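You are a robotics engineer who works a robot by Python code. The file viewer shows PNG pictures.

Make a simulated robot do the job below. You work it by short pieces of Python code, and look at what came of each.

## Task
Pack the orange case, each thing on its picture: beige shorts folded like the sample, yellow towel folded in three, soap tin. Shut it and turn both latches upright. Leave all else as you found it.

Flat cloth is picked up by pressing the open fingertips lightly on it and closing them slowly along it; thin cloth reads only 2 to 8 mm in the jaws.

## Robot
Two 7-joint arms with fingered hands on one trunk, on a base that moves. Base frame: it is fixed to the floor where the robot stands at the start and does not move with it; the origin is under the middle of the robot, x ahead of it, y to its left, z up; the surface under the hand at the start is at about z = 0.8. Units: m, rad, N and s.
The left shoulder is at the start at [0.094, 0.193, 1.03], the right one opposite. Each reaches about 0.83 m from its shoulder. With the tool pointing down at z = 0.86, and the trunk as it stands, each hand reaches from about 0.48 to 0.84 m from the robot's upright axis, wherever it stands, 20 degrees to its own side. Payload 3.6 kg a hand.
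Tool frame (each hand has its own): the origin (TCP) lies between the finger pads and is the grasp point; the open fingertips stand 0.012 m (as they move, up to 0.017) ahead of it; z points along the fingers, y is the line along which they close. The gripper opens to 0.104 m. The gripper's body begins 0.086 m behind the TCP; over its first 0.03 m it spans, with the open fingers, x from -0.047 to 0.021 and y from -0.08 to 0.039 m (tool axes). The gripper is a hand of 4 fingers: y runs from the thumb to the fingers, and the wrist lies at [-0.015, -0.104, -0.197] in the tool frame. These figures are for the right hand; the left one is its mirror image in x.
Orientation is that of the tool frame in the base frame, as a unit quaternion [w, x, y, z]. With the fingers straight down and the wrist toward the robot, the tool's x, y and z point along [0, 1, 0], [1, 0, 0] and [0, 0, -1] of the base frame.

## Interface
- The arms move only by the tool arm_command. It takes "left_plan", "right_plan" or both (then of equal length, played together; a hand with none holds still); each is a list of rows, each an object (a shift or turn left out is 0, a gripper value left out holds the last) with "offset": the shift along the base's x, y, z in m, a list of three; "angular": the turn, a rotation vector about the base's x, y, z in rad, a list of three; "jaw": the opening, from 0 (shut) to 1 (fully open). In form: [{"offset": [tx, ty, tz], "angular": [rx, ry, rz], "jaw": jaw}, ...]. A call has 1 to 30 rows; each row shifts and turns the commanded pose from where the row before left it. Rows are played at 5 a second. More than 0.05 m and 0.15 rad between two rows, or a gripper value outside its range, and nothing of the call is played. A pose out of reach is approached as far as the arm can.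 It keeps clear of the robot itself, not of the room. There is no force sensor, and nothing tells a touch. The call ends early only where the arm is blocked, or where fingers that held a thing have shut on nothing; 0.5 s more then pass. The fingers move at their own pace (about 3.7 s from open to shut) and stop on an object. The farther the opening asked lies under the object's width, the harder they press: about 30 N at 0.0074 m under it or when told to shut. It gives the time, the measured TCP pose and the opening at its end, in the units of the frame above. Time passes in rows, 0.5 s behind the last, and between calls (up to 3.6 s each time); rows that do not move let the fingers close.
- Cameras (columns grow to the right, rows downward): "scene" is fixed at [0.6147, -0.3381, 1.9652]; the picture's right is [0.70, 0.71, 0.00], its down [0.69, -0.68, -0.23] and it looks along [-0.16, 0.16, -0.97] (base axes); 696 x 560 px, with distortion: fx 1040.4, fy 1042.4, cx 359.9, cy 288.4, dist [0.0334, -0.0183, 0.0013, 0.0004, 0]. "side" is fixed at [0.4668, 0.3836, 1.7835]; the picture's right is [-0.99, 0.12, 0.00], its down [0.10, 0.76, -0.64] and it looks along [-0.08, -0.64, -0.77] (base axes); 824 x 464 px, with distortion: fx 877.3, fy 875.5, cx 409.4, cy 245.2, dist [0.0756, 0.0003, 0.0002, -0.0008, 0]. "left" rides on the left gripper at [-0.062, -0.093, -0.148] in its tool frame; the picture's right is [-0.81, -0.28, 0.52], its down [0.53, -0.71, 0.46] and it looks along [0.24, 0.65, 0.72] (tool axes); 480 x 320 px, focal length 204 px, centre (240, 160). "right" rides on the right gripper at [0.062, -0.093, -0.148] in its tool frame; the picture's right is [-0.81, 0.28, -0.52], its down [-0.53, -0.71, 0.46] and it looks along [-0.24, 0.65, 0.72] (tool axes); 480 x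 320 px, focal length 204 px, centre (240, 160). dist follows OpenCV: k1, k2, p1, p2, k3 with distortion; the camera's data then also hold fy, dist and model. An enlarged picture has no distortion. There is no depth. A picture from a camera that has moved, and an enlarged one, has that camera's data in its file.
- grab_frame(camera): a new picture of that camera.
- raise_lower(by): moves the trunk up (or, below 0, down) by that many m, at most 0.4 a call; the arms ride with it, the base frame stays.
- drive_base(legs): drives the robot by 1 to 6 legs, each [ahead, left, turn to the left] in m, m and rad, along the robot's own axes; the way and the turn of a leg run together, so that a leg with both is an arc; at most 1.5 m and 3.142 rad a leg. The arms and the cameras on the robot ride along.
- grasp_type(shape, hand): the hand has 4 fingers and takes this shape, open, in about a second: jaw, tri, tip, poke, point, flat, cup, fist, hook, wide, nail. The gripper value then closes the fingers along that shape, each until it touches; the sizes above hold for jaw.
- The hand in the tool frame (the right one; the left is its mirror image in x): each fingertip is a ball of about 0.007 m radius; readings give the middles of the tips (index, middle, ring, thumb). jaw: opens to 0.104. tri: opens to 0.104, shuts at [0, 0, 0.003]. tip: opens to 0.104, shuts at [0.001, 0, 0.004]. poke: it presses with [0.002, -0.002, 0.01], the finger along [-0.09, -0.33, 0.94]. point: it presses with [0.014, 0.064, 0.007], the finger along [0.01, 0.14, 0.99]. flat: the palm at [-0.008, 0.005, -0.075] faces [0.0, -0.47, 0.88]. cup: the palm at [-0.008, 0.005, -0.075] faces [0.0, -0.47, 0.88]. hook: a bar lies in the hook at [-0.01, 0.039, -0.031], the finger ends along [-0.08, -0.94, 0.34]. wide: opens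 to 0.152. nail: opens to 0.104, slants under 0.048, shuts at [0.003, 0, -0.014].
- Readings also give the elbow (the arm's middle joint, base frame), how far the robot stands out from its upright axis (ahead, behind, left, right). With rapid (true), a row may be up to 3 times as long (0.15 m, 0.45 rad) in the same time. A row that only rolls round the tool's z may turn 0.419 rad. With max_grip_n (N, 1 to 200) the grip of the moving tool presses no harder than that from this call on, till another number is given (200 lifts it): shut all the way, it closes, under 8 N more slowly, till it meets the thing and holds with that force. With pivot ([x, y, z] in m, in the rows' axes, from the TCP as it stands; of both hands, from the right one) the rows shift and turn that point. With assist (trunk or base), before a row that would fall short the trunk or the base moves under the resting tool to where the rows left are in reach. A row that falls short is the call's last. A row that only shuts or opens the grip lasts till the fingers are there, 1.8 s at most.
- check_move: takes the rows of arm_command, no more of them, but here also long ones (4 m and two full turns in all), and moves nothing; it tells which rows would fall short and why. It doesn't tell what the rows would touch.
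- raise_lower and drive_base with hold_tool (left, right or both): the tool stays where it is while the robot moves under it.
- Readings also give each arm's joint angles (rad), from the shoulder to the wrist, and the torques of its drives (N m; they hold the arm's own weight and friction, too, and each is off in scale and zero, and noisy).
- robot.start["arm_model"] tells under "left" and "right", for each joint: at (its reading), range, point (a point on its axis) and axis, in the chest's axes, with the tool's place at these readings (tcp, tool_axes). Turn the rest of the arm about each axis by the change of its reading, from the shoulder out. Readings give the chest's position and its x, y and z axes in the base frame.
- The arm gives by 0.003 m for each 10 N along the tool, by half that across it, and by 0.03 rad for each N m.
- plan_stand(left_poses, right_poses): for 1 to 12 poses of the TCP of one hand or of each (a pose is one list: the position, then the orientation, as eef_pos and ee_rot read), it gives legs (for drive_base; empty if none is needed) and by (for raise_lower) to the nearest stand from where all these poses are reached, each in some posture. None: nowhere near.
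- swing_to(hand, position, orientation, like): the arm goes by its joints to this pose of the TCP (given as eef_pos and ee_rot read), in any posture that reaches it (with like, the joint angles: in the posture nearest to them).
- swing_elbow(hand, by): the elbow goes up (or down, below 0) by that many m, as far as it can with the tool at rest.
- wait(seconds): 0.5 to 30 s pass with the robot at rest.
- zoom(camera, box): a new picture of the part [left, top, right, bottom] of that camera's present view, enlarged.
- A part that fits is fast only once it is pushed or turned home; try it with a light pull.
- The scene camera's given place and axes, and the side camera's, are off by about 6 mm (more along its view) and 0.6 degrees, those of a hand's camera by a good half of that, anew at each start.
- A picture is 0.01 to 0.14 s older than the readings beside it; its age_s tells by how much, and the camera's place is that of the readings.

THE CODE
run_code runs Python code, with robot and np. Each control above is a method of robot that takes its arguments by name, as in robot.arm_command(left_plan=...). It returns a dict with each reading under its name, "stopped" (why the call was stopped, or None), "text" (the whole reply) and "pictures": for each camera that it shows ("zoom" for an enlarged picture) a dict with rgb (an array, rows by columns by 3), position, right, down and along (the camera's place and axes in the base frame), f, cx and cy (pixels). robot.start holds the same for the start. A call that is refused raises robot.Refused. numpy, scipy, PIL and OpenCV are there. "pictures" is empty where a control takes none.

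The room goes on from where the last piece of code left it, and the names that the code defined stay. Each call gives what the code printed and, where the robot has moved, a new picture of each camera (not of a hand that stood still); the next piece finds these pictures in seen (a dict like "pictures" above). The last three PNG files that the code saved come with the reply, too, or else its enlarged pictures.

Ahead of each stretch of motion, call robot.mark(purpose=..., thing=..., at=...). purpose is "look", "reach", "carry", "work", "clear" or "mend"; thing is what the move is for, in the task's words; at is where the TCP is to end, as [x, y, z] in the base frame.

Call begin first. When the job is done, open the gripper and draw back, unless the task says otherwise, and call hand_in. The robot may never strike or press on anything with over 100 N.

Request:
begin()

```text
The code runs in /workdir/runs/start0.
t: 0.0
left_eef_pos: [0.4824, -0.0511, 1.0503]
left_ee_rot: [0.0, 0.707, 0.707, 0.0]
left_grip_width: 0.1036
left_shape: jaw
left_fingertips: [[-0.0055, 0.0574, 0.0032], [0.0109, 0.0583, 0.004], [0.0287, 0.06, 0.0006], [-0.0001, -0.0596, 0.0028]]
left_joint angles: [2.704, 0.262, -1.395, 1.777, 1.457, -1.733, 1.492]
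left_joint torques: [13.02, 1.62, 5.31, -2.55, -0.74, 0.09, 0.02]
left_elbow: [0.363, 0.246, 1.182]
right_eef_pos: [0.3383, -0.4207, 1.056]
right_ee_rot: [0.0, 0.707, 0.707, 0.0]
right_grip_width: 0.1036
right_shape: jaw
right_fingertips: [[0.0058, 0.0571, 0.0031], [-0.0114, 0.0593, 0.0038], [-0.0278, 0.0588, 0.0005], [0.0002, -0.0593, 0.0018]]
right_joint angles: [1.517, 2.321, -0.496, 2.065, 2.187, -1.126, 0.068]
right_joint torques: [-0.42, 6.25, 5.95, -3.82, 0.0, 0.5, 0.11]
right_elbow: [-0.046, -0.43, 1.178]
trunk travel left (down, up): [-0.257, 0.279]
robot x, y, heading: [0.0006, -0.0036, -0.002]
stands out: [0.56, 0.29, 0.3, 0.51]
chest position: [0.0784, -0.0, 1.0418]
chest axes: [[0.8052, 0.0, -0.593], [0.0, 1.0, 0.0], [0.593, 0.0, 0.8052]]
at 0 s; pictures: scene, right, left, side
```

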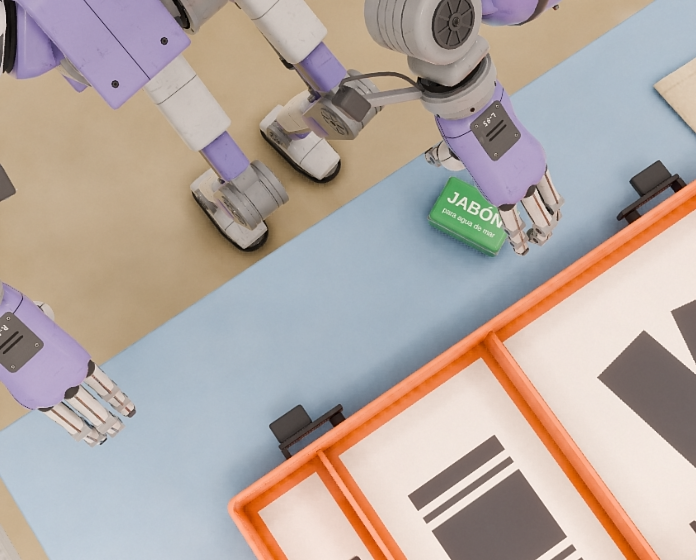

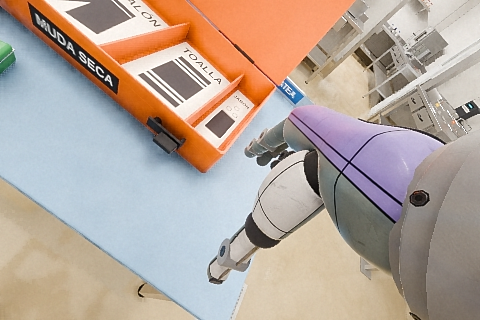

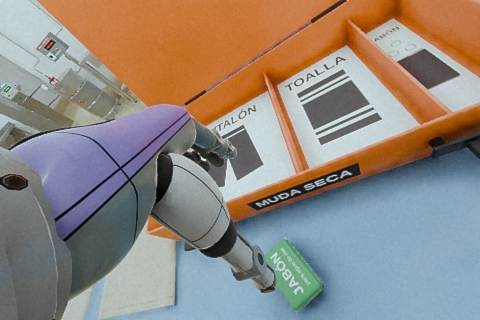

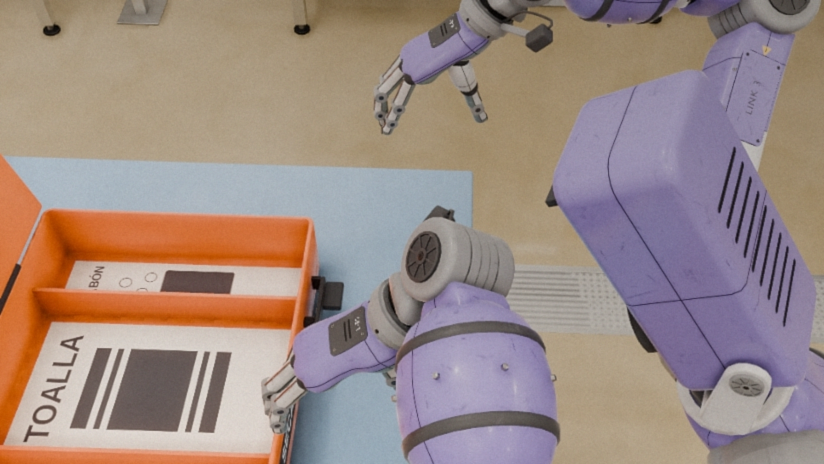

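```python
import json, os
print(os.getcwd())
for k,v in robot.start.items():
    if k not in ('pictures','text'):
        print(k, v)
for k,p in robot.start['pictures'].items():
    print(k, {a:(b if a!='rgb' else b.shape) for a,b in p.items()})
print([m for m in dir(robot) if not m.startswith('_')])
```

```text
/workdir/runs/start0
stopped None
t 0.0
left_eef_pos [0.4824, -0.0511, 1.0503]
left_ee_rot [0.0, 0.707, 0.707, 0.0]
left_grip_width 0.1036
left_shape jaw
left_fingertips [[-0.0055, 0.0574, 0.0032], [0.0109, 0.0583, 0.004], [0.0287, 0.06, 0.0006], [-0.0001, -0.0596, 0.0028]]
left_joint angles [2.704, 0.262, -1.395, 1.777, 1.457, -1.733, 1.492]
left_joint torques [13.02, 1.62, 5.31, -2.55, -0.74, 0.09, 0.02]
left_elbow [0.363, 0.246, 1.182]
right_eef_pos [0.3383, -0.4207, 1.056]
right_ee_rot [0.0, 0.707, 0.707, 0.0]
right_grip_width 0.1036
right_shape jaw
right_fingertips [[0.0058, 0.0571, 0.0031], [-0.0114, 0.0593, 0.0038], [-0.0278, 0.0588, 0.0005], [0.0002, -0.0593, 0.0018]]
right_joint angles [1.517, 2.321, -0.496, 2.065, 2.187, -1.126, 0.068]
right_joint torques [-0.42, 6.25, 5.95, -3.82, 0.0, 0.5, 0.11]
right_elbow [-0.046, -0.43, 1.178]
trunk travel left (down, up) [-0.257, 0.279]
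robot x, y, heading [0.0006, -0.0036, -0.002]
stands out [0.56, 0.29, 0.3, 0.51]
chest position [0.0784, -0.0, 1.0418]
chest axes [[0.8052, 0.0, -0.593], [0.0, 1.0, 0.0], [0.593, 0.0, 0.8052]]
arm_model {'left': {'at': [2.70404, 0.2618, -1.39452, 1.7764, 1.45735, -1.73311, 1.49261], 'range': [[-1.15192, 2.96706], [-0.40143, 2.56563], [-2.56563, 2.56563], [0.03491, 2.51327], [-2.86234, 2.86234], [-2.00713, 2.00713], [-3.00197, 3.00197]], 'point': [[0.02, 0.1246, 0.0], [0.02, 0.1926, 0.0], [0.0583, 0.2168, 0.0819], [0.1462, 0.2456, 0.2819], [0.1453, 0.1567, 0.3197], [0.1192, -0.036, 0.3432], [0.1719, -0.036, 0.3275]], 'axis': [[0.0, -1.0, 0.0], [-0.9058, 0.0, 0.4238], [-0.4093, -0.2588, -0.8749], [0.911, -0.1694, -0.3761], [0.1334, 0.9838, -0.12], [-0.2847, -0.0779, -0.9554], [-0.9584, 0.0005, 0.2855]], 'slides': [False, False, False, False, False, False, False], 'tcp': [0.3203, -0.0511, 0.2465], 'tool_axes': [[0.0006, 1.0, 0.0001], [0.8048, -0.0005, 0.5935], [0.5935, -0.0003, -0.8048]]}, 'right': {'at': [1.51756, 2.32181, -0.4955, 2.06472, 2.1876, -1.12574, 0.06737], 'range': [[-1.15192, 2.96706], [-0.40143, 2.56563], [-2.56563, 2.56563], [0.03491, 2.51327], [-2.86234, 2.86234], [-2.00713, 2.00713], [-3.00197, 3.00197]], 'point': [[0.02, -0.1246, 0.0], [0.02, -0.1926, 0.0], [-0.0438, -0.261, 0.0034], [-0.1811, -0.4302, 0.0364], [-0.1314, -0.4478, 0.1174], [-0.0002, -0.4359, 0.2623], [0.0525, -0.4359, 0.2466]], 'axis': [[0.0, -1.0, 0.0], [-0.0532, 0.0, -0.9986], [-0.6814, -0.731, 0.0363], [-0.6169, 0.6003, 0.5091], [0.6699, 0.0608, 0.74], [0.0198, -0.9977, 0.0641], [0.9583, 0.0006, -0.2858]], 'slides': [False, False, False, False, False, False, False], 'tcp': [0.2009, -0.4207, 0.1655], 'tool_axes': [[-0.0005, 1.0, 0.0005], [0.805, 0.0001, 0.5933], [0.5933, 0.0007, -0.805]]}}
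scene {'position': array([ 0.6147, -0.3381,  1.9652]), 'right': array([0.7022, 0.712 , 0.    ]), 'down': array([ 0.6932, -0.6836, -0.2284]), 'along': array([-0.1626,  0.1604, -0.9736]), 'f': 1040.4, 'cx': 359.9, 'cy': 288.4, 'fy': 1042.4, 'dist': array([ 0.0334, -0.0183,  0.0013,  0.0004,  0.    ]), 'model': 'radial', 'age_s': 0.075, 'rgb': (560, 696, 3)}
right {'position': array([ 0.2449, -0.3586,  1.2038]), 'right': array([ 0.274 , -0.812 ,  0.5154]), 'down': array([-0.7138, -0.5308, -0.4568]), 'along': array([ 0.6445, -0.2428, -0.7251]), 'f': 204.1, 'cx': 240.0, 'cy': 160.0, 'age_s': 0.048, 'rgb': (320, 480, 3)}
left {'position': array([ 0.3893, -0.114 ,  1.1982]), 'right': array([-0.2762, -0.8092, -0.5186]), 'down': array([-0.712 ,  0.5347, -0.4551]), 'along': array([ 0.6455,  0.2435, -0.7238]), 'f': 204.1, 'cx': 240.0, 'cy': 160.0, 'age_s': 0.025, 'rgb': (320, 480, 3)}
side {'position': array([0.4668, 0.3836, 1.7835]), 'right': array([-0.9922,  0.1247,  0.    ]), 'down': array([ 0.0955,  0.7599, -0.643 ]), 'along': array([-0.0802, -0.638 , -0.7659]), 'f': 877.3, 'cx': 409.4, 'cy': 245.2, 'fy': 875.5, 'dist': array([ 0.0756,  0.0003,  0.0002, -0.0008,  0.    ]), 'model': 'radial', 'age_s': 0.102, 'rgb': (464, 824, 3)}
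['Refused', 'start']
at 0 s; pictures: none, as the robot has not moved
```

```python
import cv2
from PIL import Image
from scipy.spatial.transform import Rotation as Rot
np.set_printoptions(precision=4, suppress=True, linewidth=150)
def K_of(p):
    return np.array([[p['f'],0,p['cx']],[0,p.get('fy',p['f']),p['cy']],[0,0,1.]])
def ray(p,u,v):
    d=p.get('dist',None)
    if d is not None:
        x,y=cv2.undistortPoints(np.array([[[u,v]]],float),K_of(p),np.array(d,float))[0,0]
    else:
        x=(u-p['cx'])/p['f']; y=(v-p['cy'])/p.get('fy',p['f'])
    r=x*np.array(p['right'])+y*np.array(p['down'])+np.array(p['along'])
    return np.array(p['position']), r/np.linalg.norm(r)
def onz(p,u,v,z):
    o,r=ray(p,u,v); return o+r*(z-o[2])/r[2]
def proj(p,P):
    P=np.atleast_2d(np.array(P,float))
    Rm=np.array([p['right'],p['down'],p['along']])
    c=(P-np.array(p['position']))@Rm.T
    d=p.get('dist',None)
    if d is None: d=np.zeros(5)
    uv,_=cv2.projectPoints(c,np.zeros(3),np.zeros(3),K_of(p),np.array(d,float))
    return uv[:,0,:]
def tri(*obs):
    A=np.zeros((3,3));b=np.zeros(3);rs=[]
    for p,u,v in obs:
        o,r=ray(p,u,v);M=np.eye(3)-np.outer(r,r);A+=M;b+=M@o;rs.append((o,M))
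    X=np.linalg.solve(A,b)
    return X,[round(float(np.linalg.norm(M@(X-o))),4) for o,M in rs]
def save(p,name,scale=1,box=None):
    im=p['rgb'] if isinstance(p,dict) else p
    im=Image.fromarray(np.asarray(im).astype(np.uint8))
    if box: im=im.crop(box)
    if scale!=1: im=im.resize((int(im.width*scale),int(im.height*scale)),Image.LANCZOS)
    im.save(name)
def ortho(p,z,x0,x1,y0,y1,res=0.001,grid=0.05):
    # image: up=+x, left=+y
    xs=np.arange(x1,x0,-res); ys=np.arange(y1,y0,-res)
    X,Y=np.meshgrid(xs,ys,indexing='ij')
    P=np.stack([X.ravel(),Y.ravel(),np.full(X.size,z)],1)
    Rm=np.array([p['right'],p['down'],p['along']])
    c=(P-np.array(p['position']))@Rm.T
    xn=c[:,0]/c[:,2]; yn=c[:,1]/c[:,2]
    d=p.get('dist',None)
    if d is not None:
        k1,k2,p1,p2,k3=d; r2=xn*xn+yn*yn; s=1+k1*r2+k2*r2*r2+k3*r2**3
        xd=xn*s+2*p1*xn*yn+p2*(r2+2*xn*xn); yd=yn*s+p1*(r2+2*yn*yn)+2*p2*xn*yn
        bad=r2>1
    else: xd,yd=xn,yn; bad=np.zeros(len(xn),bool)
    u=xd*p['f']+p['cx']; v=yd*p.get('fy',p['f'])+p['cy']
    u[(c[:,2]<=0)|bad]=-100
    im=cv2.remap(np.ascontiguousarray(p['rgb']),u.reshape(X.shape).astype(np.float32),v.reshape(X.shape).astype(np.float32),cv2.INTER_CUBIC)
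    if grid:
        ov=im.copy()
        for x in np.arange(np.ceil(x0/grid)*grid,x1,grid):
            r=int(round((x1-x)/res)); cv2.line(ov,(0,r),(im.shape[1],r),(255,0,0),1)
        for y in np.arange(np.ceil(y0/grid)*grid,y1,grid):
            cc=int(round((y1-y)/res)); cv2.line(ov,(cc,0),(cc,im.shape[0]),(255,0,0),1)
        im=cv2.addWeighted(ov,0.3,im,0.7,0)
        for x in np.arange(np.ceil(x0/grid)*grid,x1,grid):
            r=int(round((x1-x)/res)); cv2.putText(im,f'{x:.2f}',(2,r-2),0,0.4,(255,255,0),1)
        for y in np.arange(np.ceil(y0/grid)*grid,y1,grid):
            cc=int(round((y1-y)/res)); cv2.putText(im,f'{y:.2f}',(cc+2,12),0,0.35,(255,255,0),1)
    return im
S0=robot.start['pictures']
save(S0['left'],'a.png',2.5); save(S0['right'],'b.png',2.5)
save(ortho(S0['left'],0.8,0.1,1.1,-0.6,0.8,0.0012),'c.png')
```

```text
at 0 s; pictures: a.png, b.png, c.png
```

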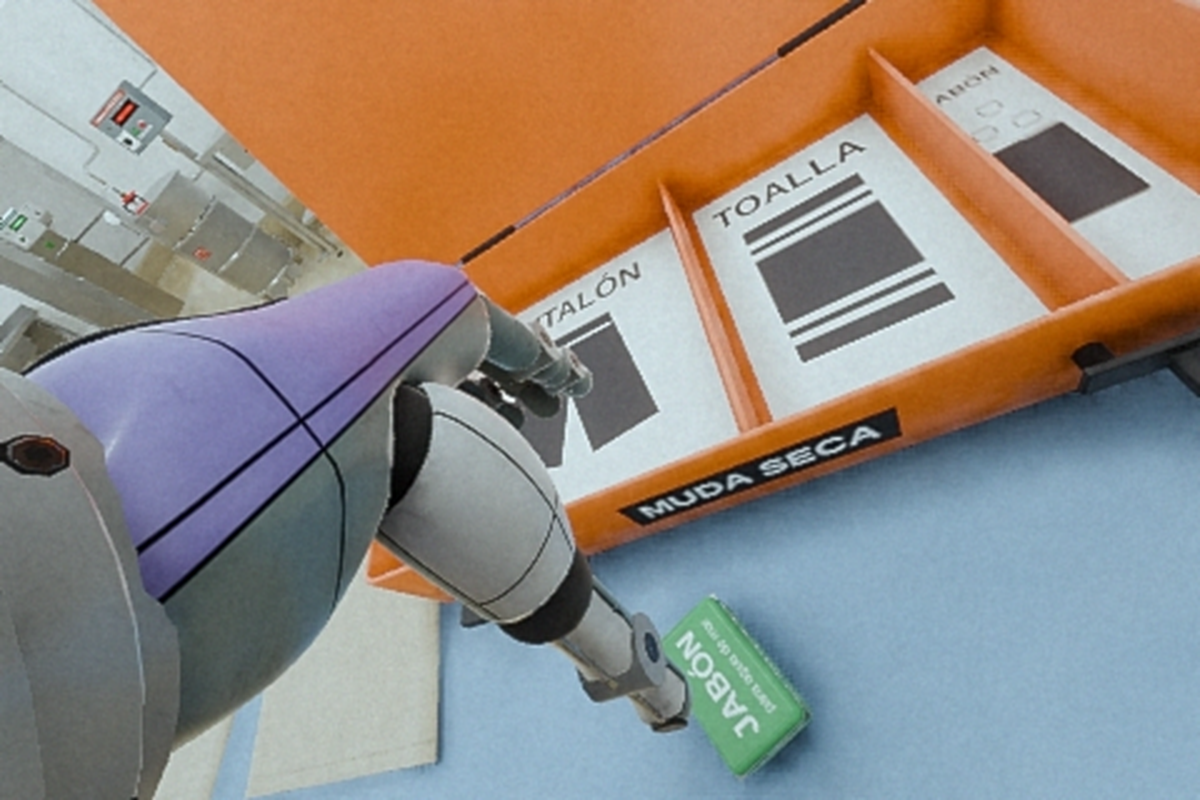

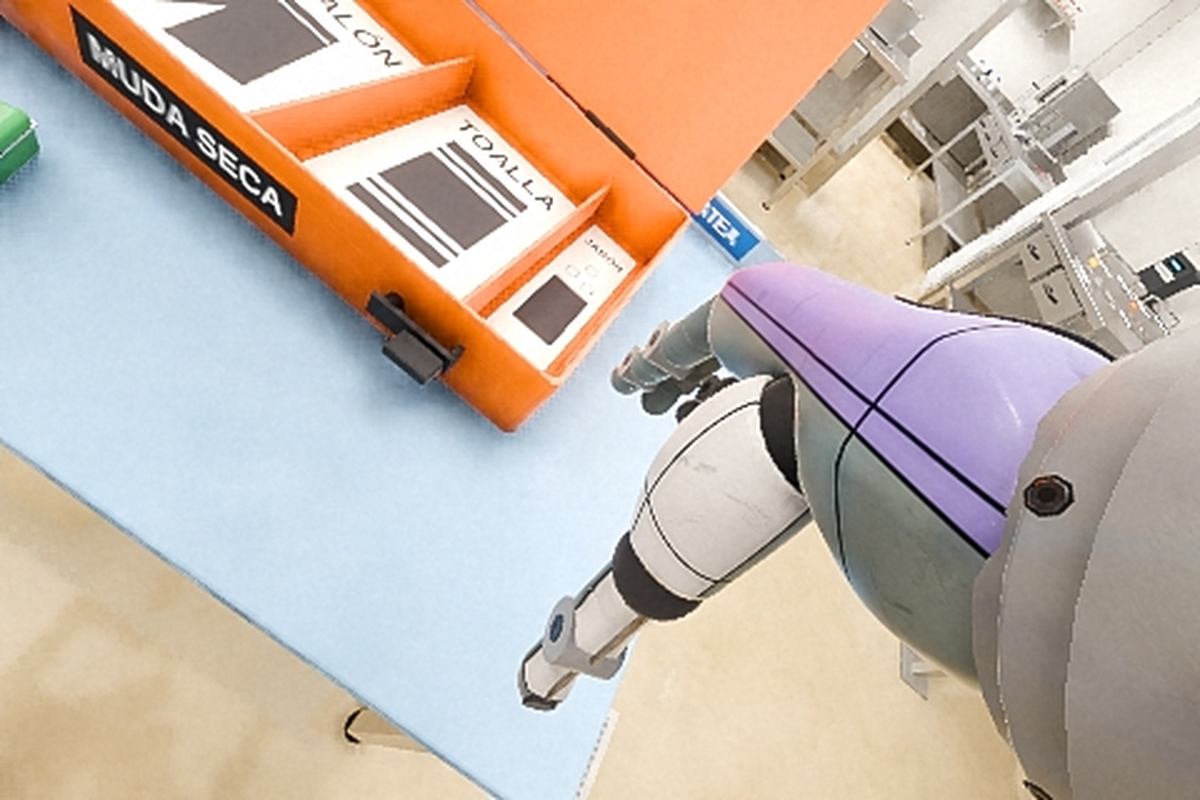

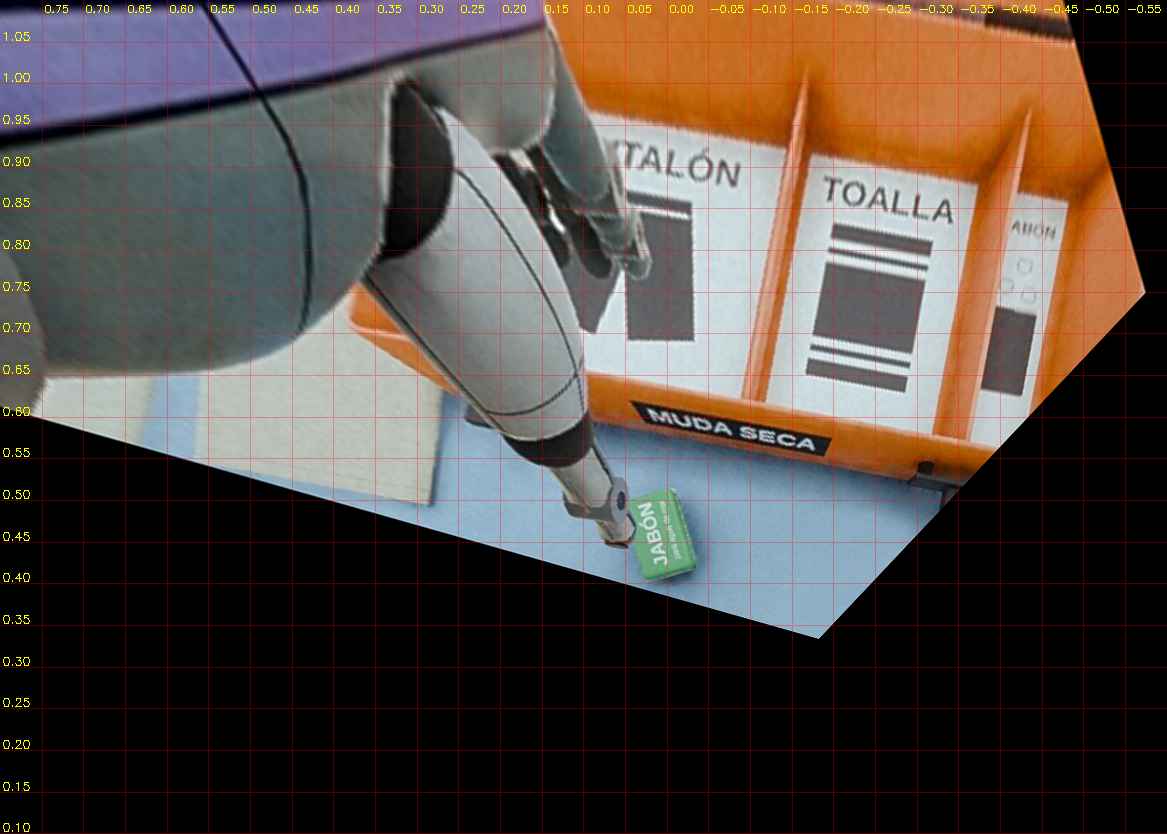

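```python
save(ortho(S0['scene'],0.8,0.1,1.1,-0.8,0.5,0.0012),'a.png')
save(ortho(S0['side'],0.8,0.1,1.1,-0.8,0.5,0.0012),'b.png')
save(ortho(S0['right'],0.8,0.1,1.1,-0.8,0.5,0.0012),'c.png')
```

```text
at 0 s; pictures: a.png, b.png, c.png
```

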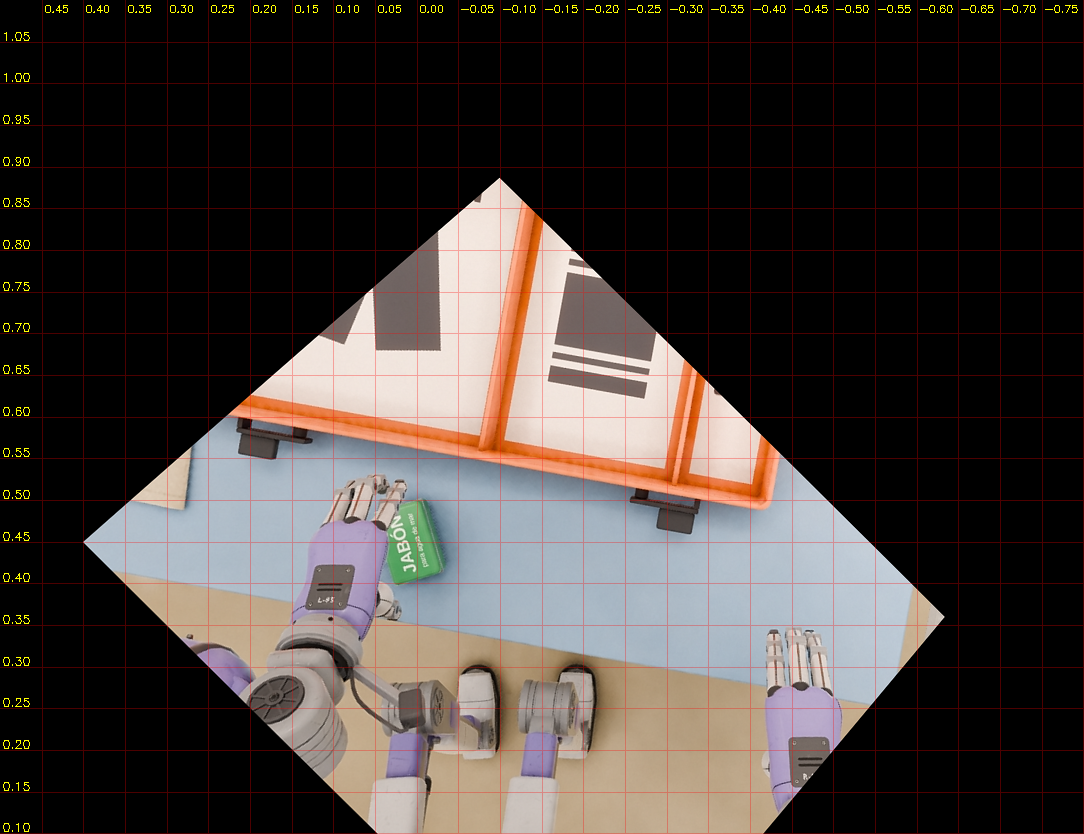

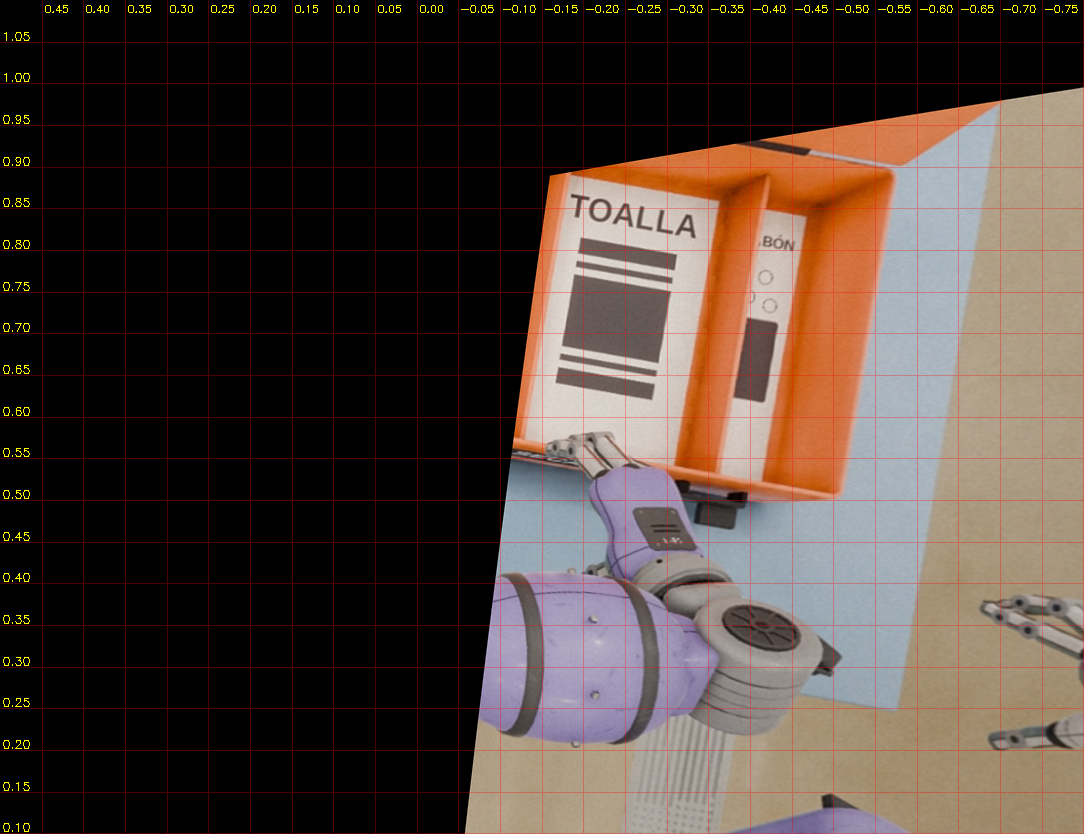

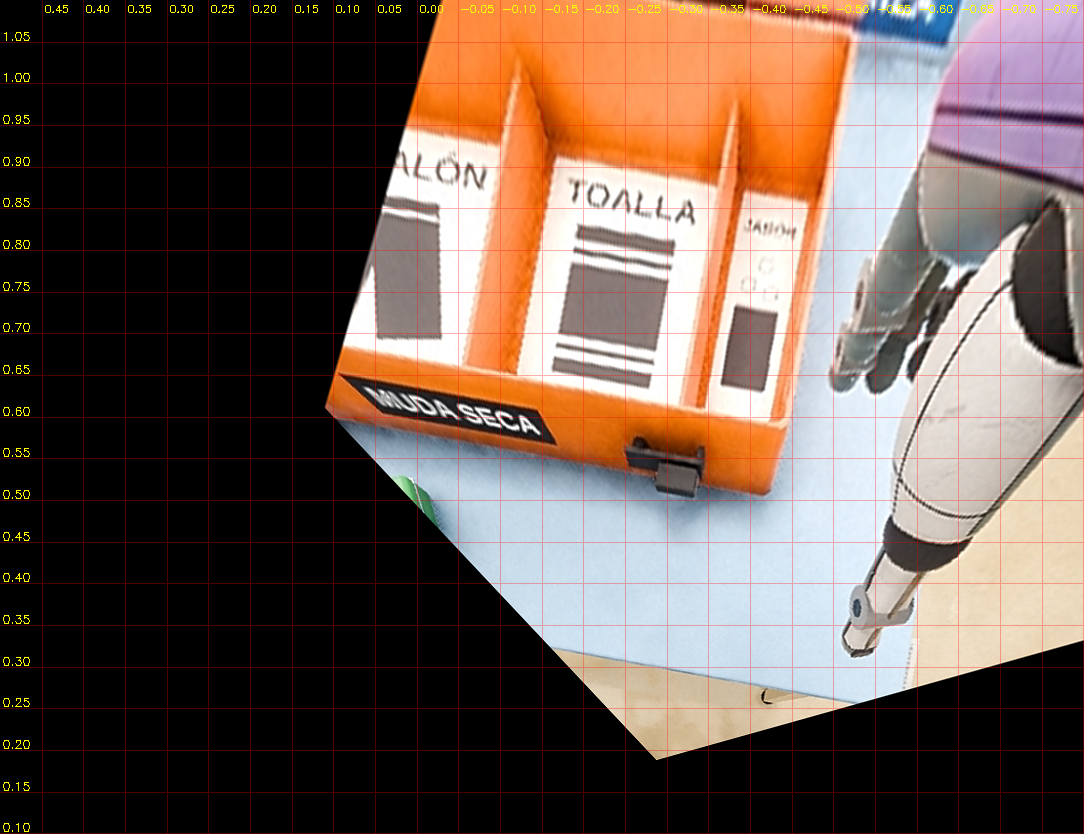

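```python
z1=robot.zoom(camera='scene',box=[240,380,380,492])
z2=robot.zoom(camera='scene',box=[580,130,696,240])
z3=robot.zoom(camera='side',box=[250,230,400,340])
print(z1.keys())
```

```text
dict_keys(['stopped', 'text', '4.97 times; it has an f, cx and cy of its own', 'pictures'])
at 0 s; pictures: 002_zoom.png, 003_zoom.png, 004_zoom.png
```

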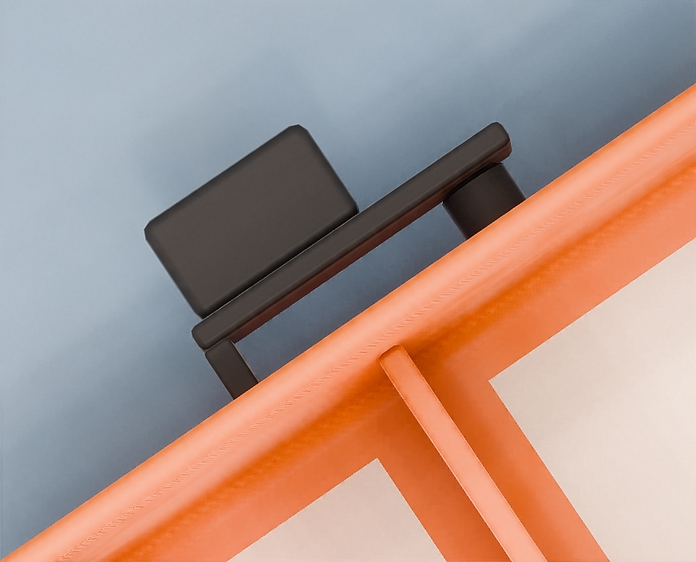

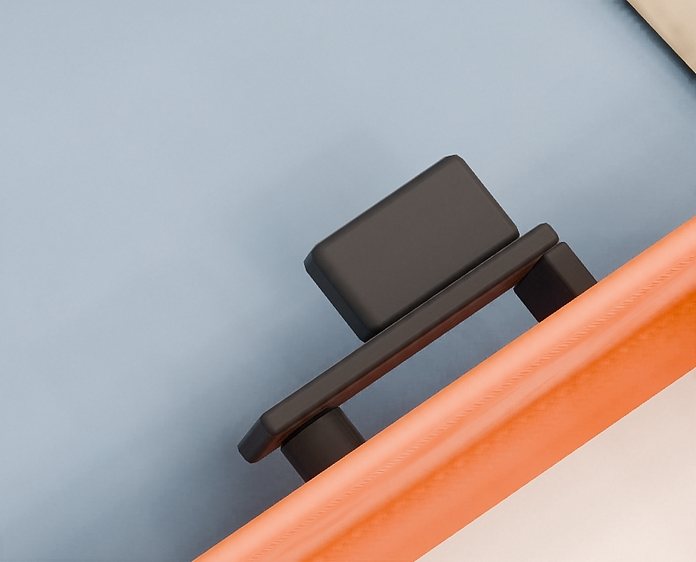

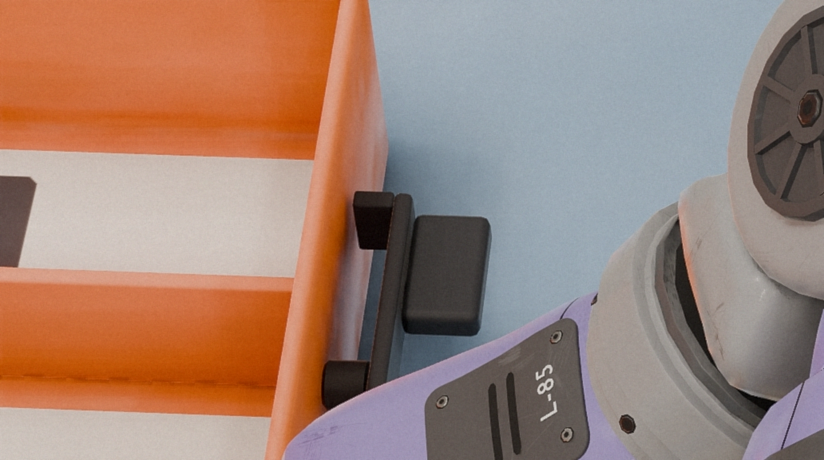

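```python
z4=robot.zoom(camera='left',box=[40,200,220,320])
z5=robot.zoom(camera='left',box=[0,0,240,160])
z6=robot.zoom(camera='right',box=[120,95,210,175])
print(z6['pictures']['zoom'].keys(), z6['pictures']['zoom']['rgb'].shape)
```

```text
dict_keys(['position', 'right', 'down', 'along', 'f', 'cx', 'cy', 'age_s', 'rgb']) (320, 480, 3)
at 0 s; pictures: 005_zoom.png, 006_zoom.png, 007_zoom.png
```

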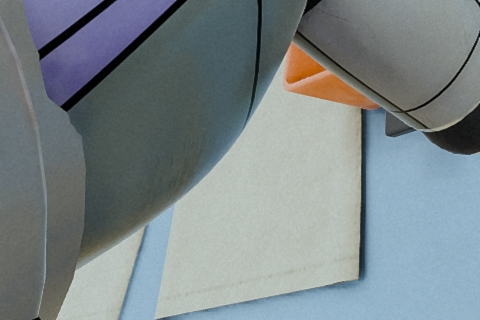

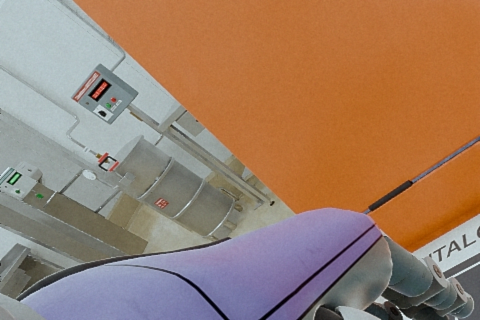

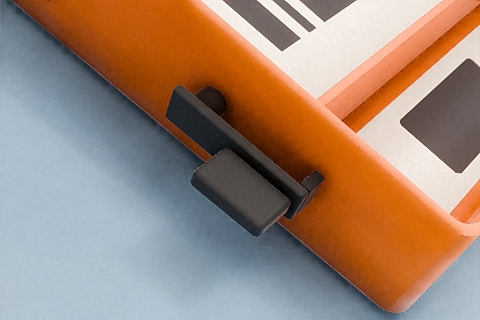

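```python
def Z(cam,box):
    return robot.zoom(camera=cam,box=list(box))['pictures']['zoom']
zs1=Z('scene',[215,400,415,560])
zs2=Z('scene',[400,400,600,560])
zd1=Z('side',[0,150,412,464])
```

```text
at 0 s; pictures: 008_zoom.png, 009_zoom.png, 010_zoom.png
```

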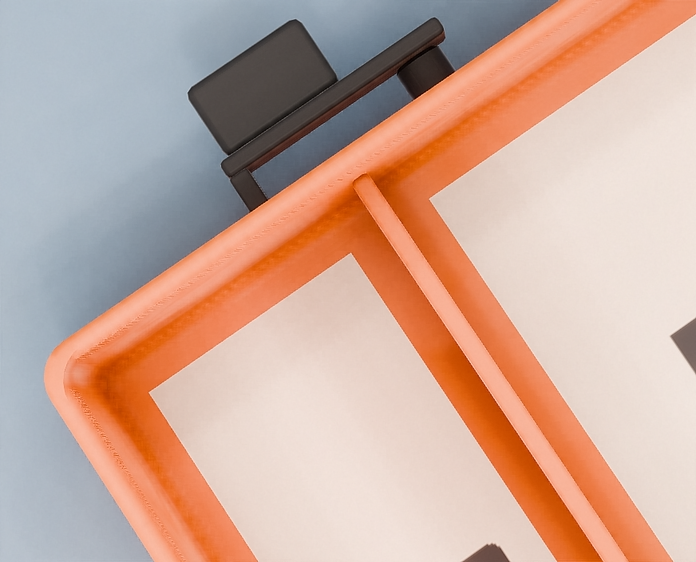

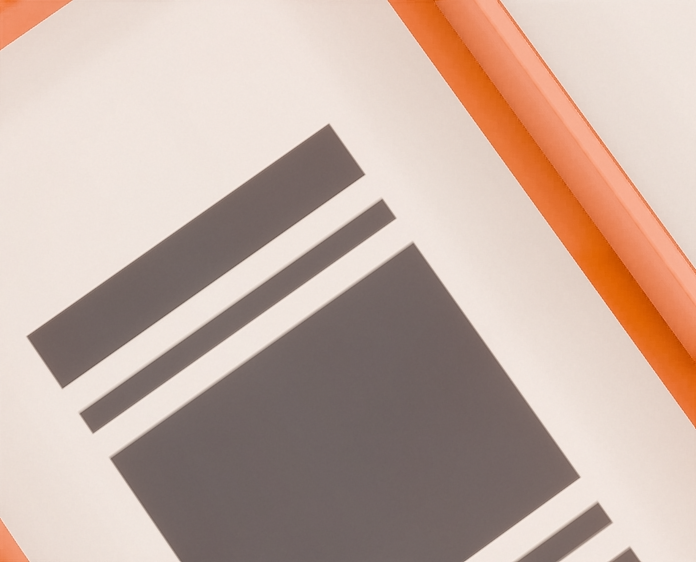

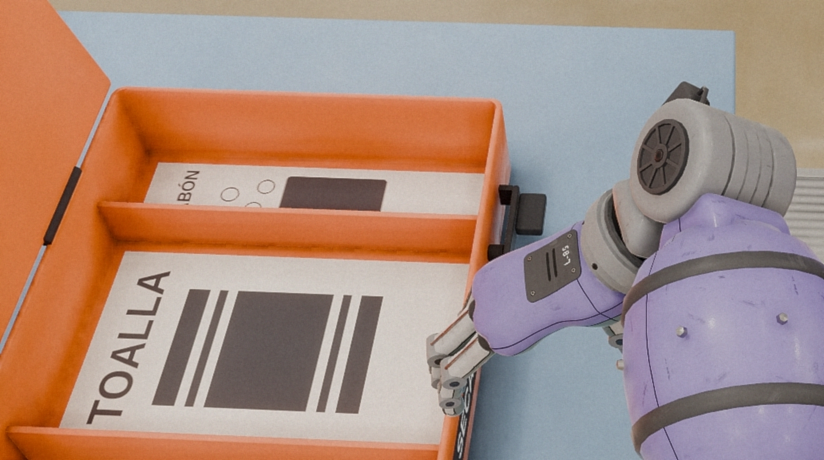

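```python
zl1=Z('left',[260,30,440,170])
zr1=Z('right',[110,30,290,180])
zl2=Z('left',[240,220,360,320])
```

```text
at 0 s; pictures: 011_zoom.png, 012_zoom.png, 013_zoom.png
```

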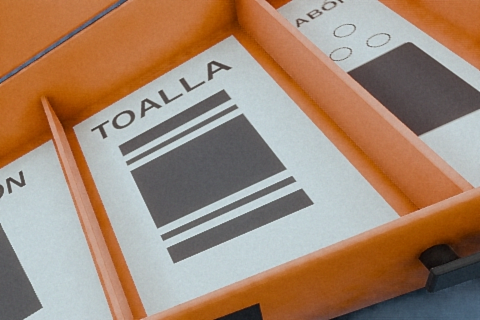

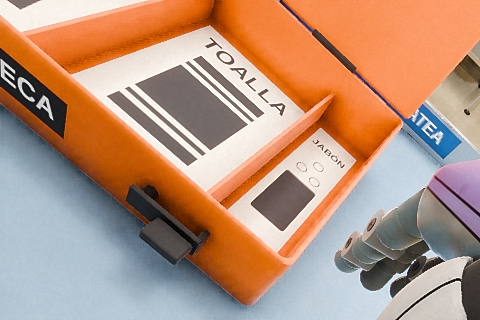

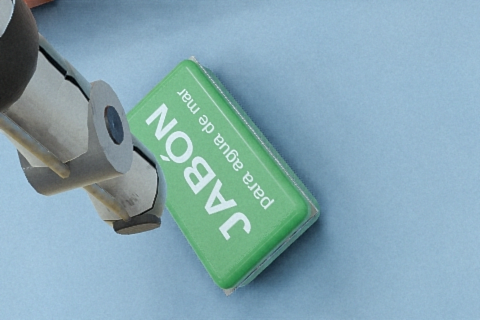

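```python
pts={'NL':[(zs2,329,124),(zd1,358,414),(zl1,174,263),(zr1,107,95)],
'NR':[(zs2,27,336),(zd1,383,296),(zl1,313,204),(zr1,187,165)],
'cNL':[(zs2,413,242),(zd1,305,411),(zl1,157,228),(zr1,136,83)],
'cNR':[(zs2,110,457),(zd1,333,294),(zl1,287,168),(zr1,211,150)],
'cFL':[(zs2,580,477),(zd1,204,407),(zl1,130,171),(zr1,180,64)],
'FL':[(zd1,152,405),(zl1,119,146),(zr1,201,55)],
'FR':[(zd1,189,289),(zl1,224,89),(zr1,265,113)],
'rimNR':[(zs1,58,368),(zd1,498,103),(zr1,290,262)],
'rimFR':[(zd1,117,91),(zr1,401,123)],
'div2far':[(zd1,100,204),(zr1,332,95)],
'div1far':[(zd1,9,430),(zl1,44,97)],
'tabR_outer_R':[(zs1,189,92),(zd1,546,194),(zr1,174,258)],
'tabR_outer_L':[(zs1,295,19),(zd1,543,230),(zr1,140,232)],
}
for k,o in pts.items():
    print(k,*tri(*o), 'hands only' , tri(*o[-2:]))
```

```text
NL [ 0.6428 -0.1625  0.8099] [0.0043, 0.0046, 0.0023, 0.0048] hands only (array([ 0.6461, -0.1655,  0.8082]), [0.001, 0.001])
NR [ 0.6213 -0.2774  0.8107] [0.0046, 0.0036, 0.0025, 0.0041] hands only (array([ 0.6227, -0.2808,  0.8101]), [0.0007, 0.0007])
cNL [ 0.687  -0.1708  0.8106] [0.0046, 0.0048, 0.0021, 0.0056] hands only (array([ 0.6925, -0.1738,  0.8071]), [0.0011, 0.0011])
cNR [ 0.6656 -0.2861  0.8108] [0.0054, 0.0041, 0.0034, 0.0049] hands only (array([ 0.6679, -0.2905,  0.8099]), [0.0003, 0.0003])
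cFL [ 0.772  -0.1859  0.8101] [0.0045, 0.0051, 0.0036, 0.0042] hands only (array([ 0.7772, -0.1891,  0.8075]), [0.0006, 0.0006])
FL [ 0.8159 -0.1961  0.8093] [0.0063, 0.0031, 0.0034] hands only (array([ 0.8202, -0.198 ,  0.8089]), [0.0001, 0.0001])
FR [ 0.796  -0.3121  0.8085] [0.0061, 0.003, 0.0032] hands only (array([ 0.7987, -0.3144,  0.8092]), [0.0, 0.0])
rimNR [ 0.5031 -0.4151  0.901 ] [0.0054, 0.0036, 0.0073] hands only (array([ 0.5031, -0.4194,  0.8987]), [0.0048, 0.0048])
rimFR [ 0.8542 -0.4823  0.8948] [0.0043, 0.0043] hands only (array([ 0.8542, -0.4823,  0.8948]), [0.0043, 0.0043])
div2far [ 0.8671 -0.3785  0.8559] [0.0029, 0.0029] hands only (array([ 0.8671, -0.3785,  0.8559]), [0.0029, 0.0029])
div1far [ 0.9043 -0.156   0.8629] [0.0054, 0.0054] hands only (array([ 0.9043, -0.156 ,  0.8629]), [0.0054, 0.0054])
tabR_outer_R [ 0.4674 -0.3312  0.8631] [0.0032, 0.0027, 0.0034] hands only (array([ 0.4665, -0.3331,  0.8628]), [0.0025, 0.0025])
tabR_outer_L [ 0.4737 -0.2939  0.8601] [0.0041, 0.0033, 0.0046] hands only (array([ 0.4729, -0.2964,  0.8594]), [0.0033, 0.0033])
at 0 s; pictures: none, as the robot has not moved
```

```python
TH=np.radians(-10.3)
Rt=np.array([[np.cos(TH),-np.sin(TH),0],[np.sin(TH),np.cos(TH),0],[0,0,1]])
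def T2B(p): return Rt@np.array(p,float)
def B2T(p): return Rt.T@np.array(p,float)
ST=dict(robot.start)
def upd(r):
    global ST
    for k,v in r.items():
        if k not in('pictures','text'): ST[k]=v
    return r
def brief(r=None):
    r=r or ST
    print('stopped',r.get('stopped'),'t',ST['t'],'base',ST['robot x, y, heading'],'trunk',ST['trunk travel left (down, up)'])
    for h in('left','right'):
        print(h,'T',B2T(ST[h+'_eef_pos']),'q',ST[h+'_ee_rot'],'w',ST[h+'_grip_width'],'j',ST[h+'_joint angles'])
def leg_to(u,v,head=TH):
    x,y,h=ST['robot x, y, heading']; g=T2B([u,v,0])[:2]-np.array([x,y])
    d=np.array([[np.cos(h),np.sin(h)],[-np.sin(h),np.cos(h)]])@g
    ph=head-h
    if abs(ph)>1e-4:
        V=np.array([[np.sin(ph)/ph,-(1-np.cos(ph))/ph],[(1-np.cos(ph))/ph,np.sin(ph)/ph]]); d=np.linalg.solve(V,d)
    return [float(d[0]),float(d[1]),float(ph)]
lg=leg_to(-0.02,0.68); print(lg)
robot.mark(purpose='reach',thing='beige shorts',at=list(map(float,T2B([0.46,0.63,1.05]))))
r=upd(robot.drive_base(legs=[lg])); print(r['text']); brief()
```

```text
[0.03956865216345808, 0.6835213172451627, -0.17776891295541594]
t: 6.6
left_eef_pos: [0.5651, 0.5554, 1.0502]
left_ee_rot: [0.0, 0.766, 0.643, 0.0]
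left_grip_width: 0.1036
left_shape: jaw
left_fingertips: [[-0.0055, 0.0574, 0.0032], [0.0109, 0.0583, 0.004], [0.0287, 0.06, 0.0006], [-0.0001, -0.0596, 0.0028]]
left_joint angles: [2.704, 0.262, -1.395, 1.777, 1.457, -1.733, 1.492]
left_joint torques: [13.17, 1.48, 5.49, -2.63, -0.75, 0.08, 0.04]
left_elbow: [0.498, 0.869, 1.182]
right_eef_pos: [0.3597, 0.2159, 1.0557]
right_ee_rot: [-0.001, 0.765, 0.643, 0.001]
right_grip_width: 0.1036
right_shape: jaw
right_fingertips: [[0.0058, 0.0571, 0.0031], [-0.0114, 0.0593, 0.0038], [-0.0278, 0.0588, 0.0005], [0.0002, -0.0593, 0.0018]]
right_joint angles: [1.517, 2.321, -0.496, 2.065, 2.187, -1.126, 0.068]
right_joint torques: [-0.19, 6.14, 6.15, -3.93, 0.05, 0.47, 0.09]
right_elbow: [-0.02, 0.273, 1.179]
trunk travel left (down, up): [-0.257, 0.279]
robot x, y, heading: [0.0986, 0.6872, -0.176]
stands out: [0.56, 0.29, 0.3, 0.51]
chest position: [0.1756, 0.6749, 1.0418]
chest axes: [[0.7933, -0.1376, -0.5931], [0.1712, 0.9852, 0.0003], [0.5843, -0.1018, 0.8051]]
stopped None t 6.6 base [0.0986, 0.6872, -0.176] trunk [-0.257, 0.279]
left T [0.4567 0.6475 1.0502] q [0.0, 0.766, 0.643, 0.0] w 0.1036 j [2.704, 0.262, -1.395, 1.777, 1.457, -1.733, 1.492]
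right T [0.3153 0.2767 1.0557] q [-0.001, 0.765, 0.643, 0.001] w 0.1036 j [1.517, 2.321, -0.496, 2.065, 2.187, -1.126, 0.068]
at 7 s; pictures: scene, right, left, side
```

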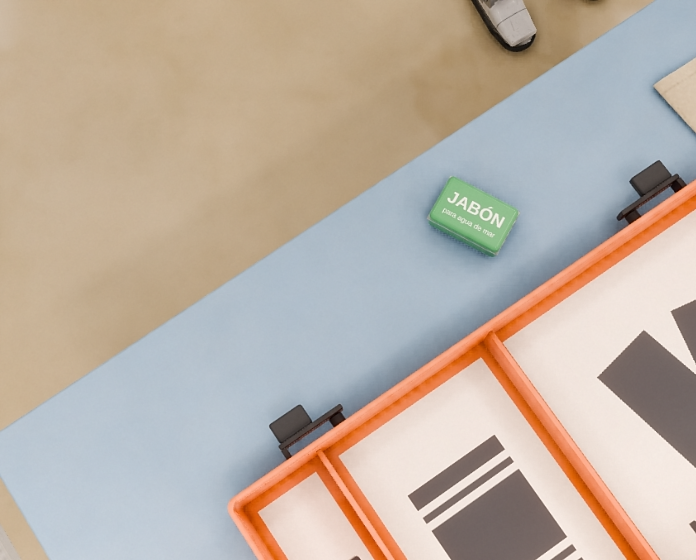

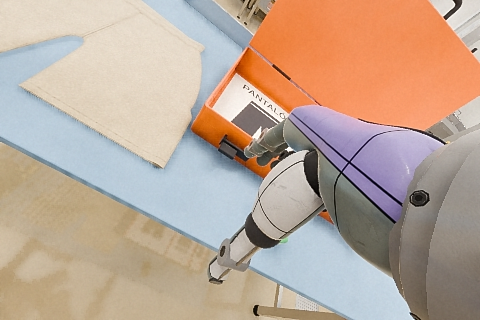

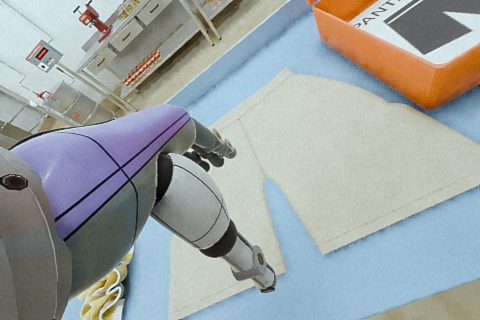

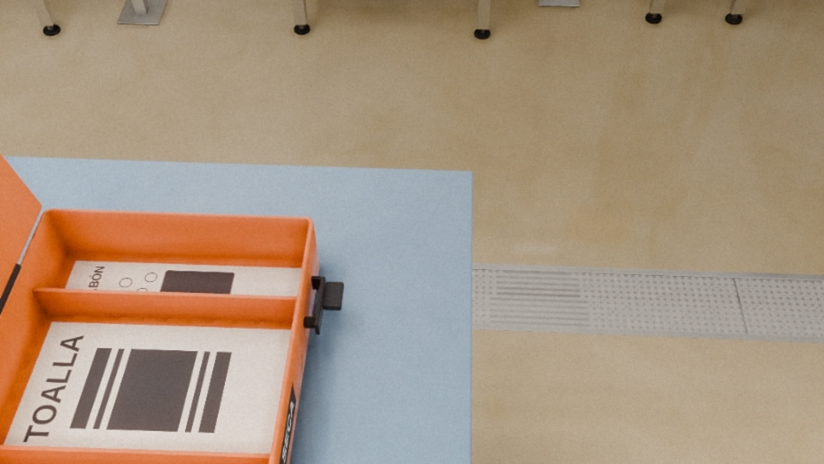

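```python
def camT(p):
    q=dict(p)
    for k in('position','right','down','along'): q[k]=Rt.T@np.array(p[k])
    return q
S1={k:camT(v) for k,v in seen.items()}
save(ortho(S1['left'],0.802,0.25,1.2,0.0,1.5,0.0013),'a.png')
save(ortho(S1['right'],0.802,0.25,1.2,-0.3,1.2,0.0013),'b.png')
def ZT(cam,box): return camT(Z(cam,box))
z=ZT('left',[40,220,190,320]); save(z,'c.png',2)
```

```text
at 7 s; pictures: a.png, b.png, c.png
```

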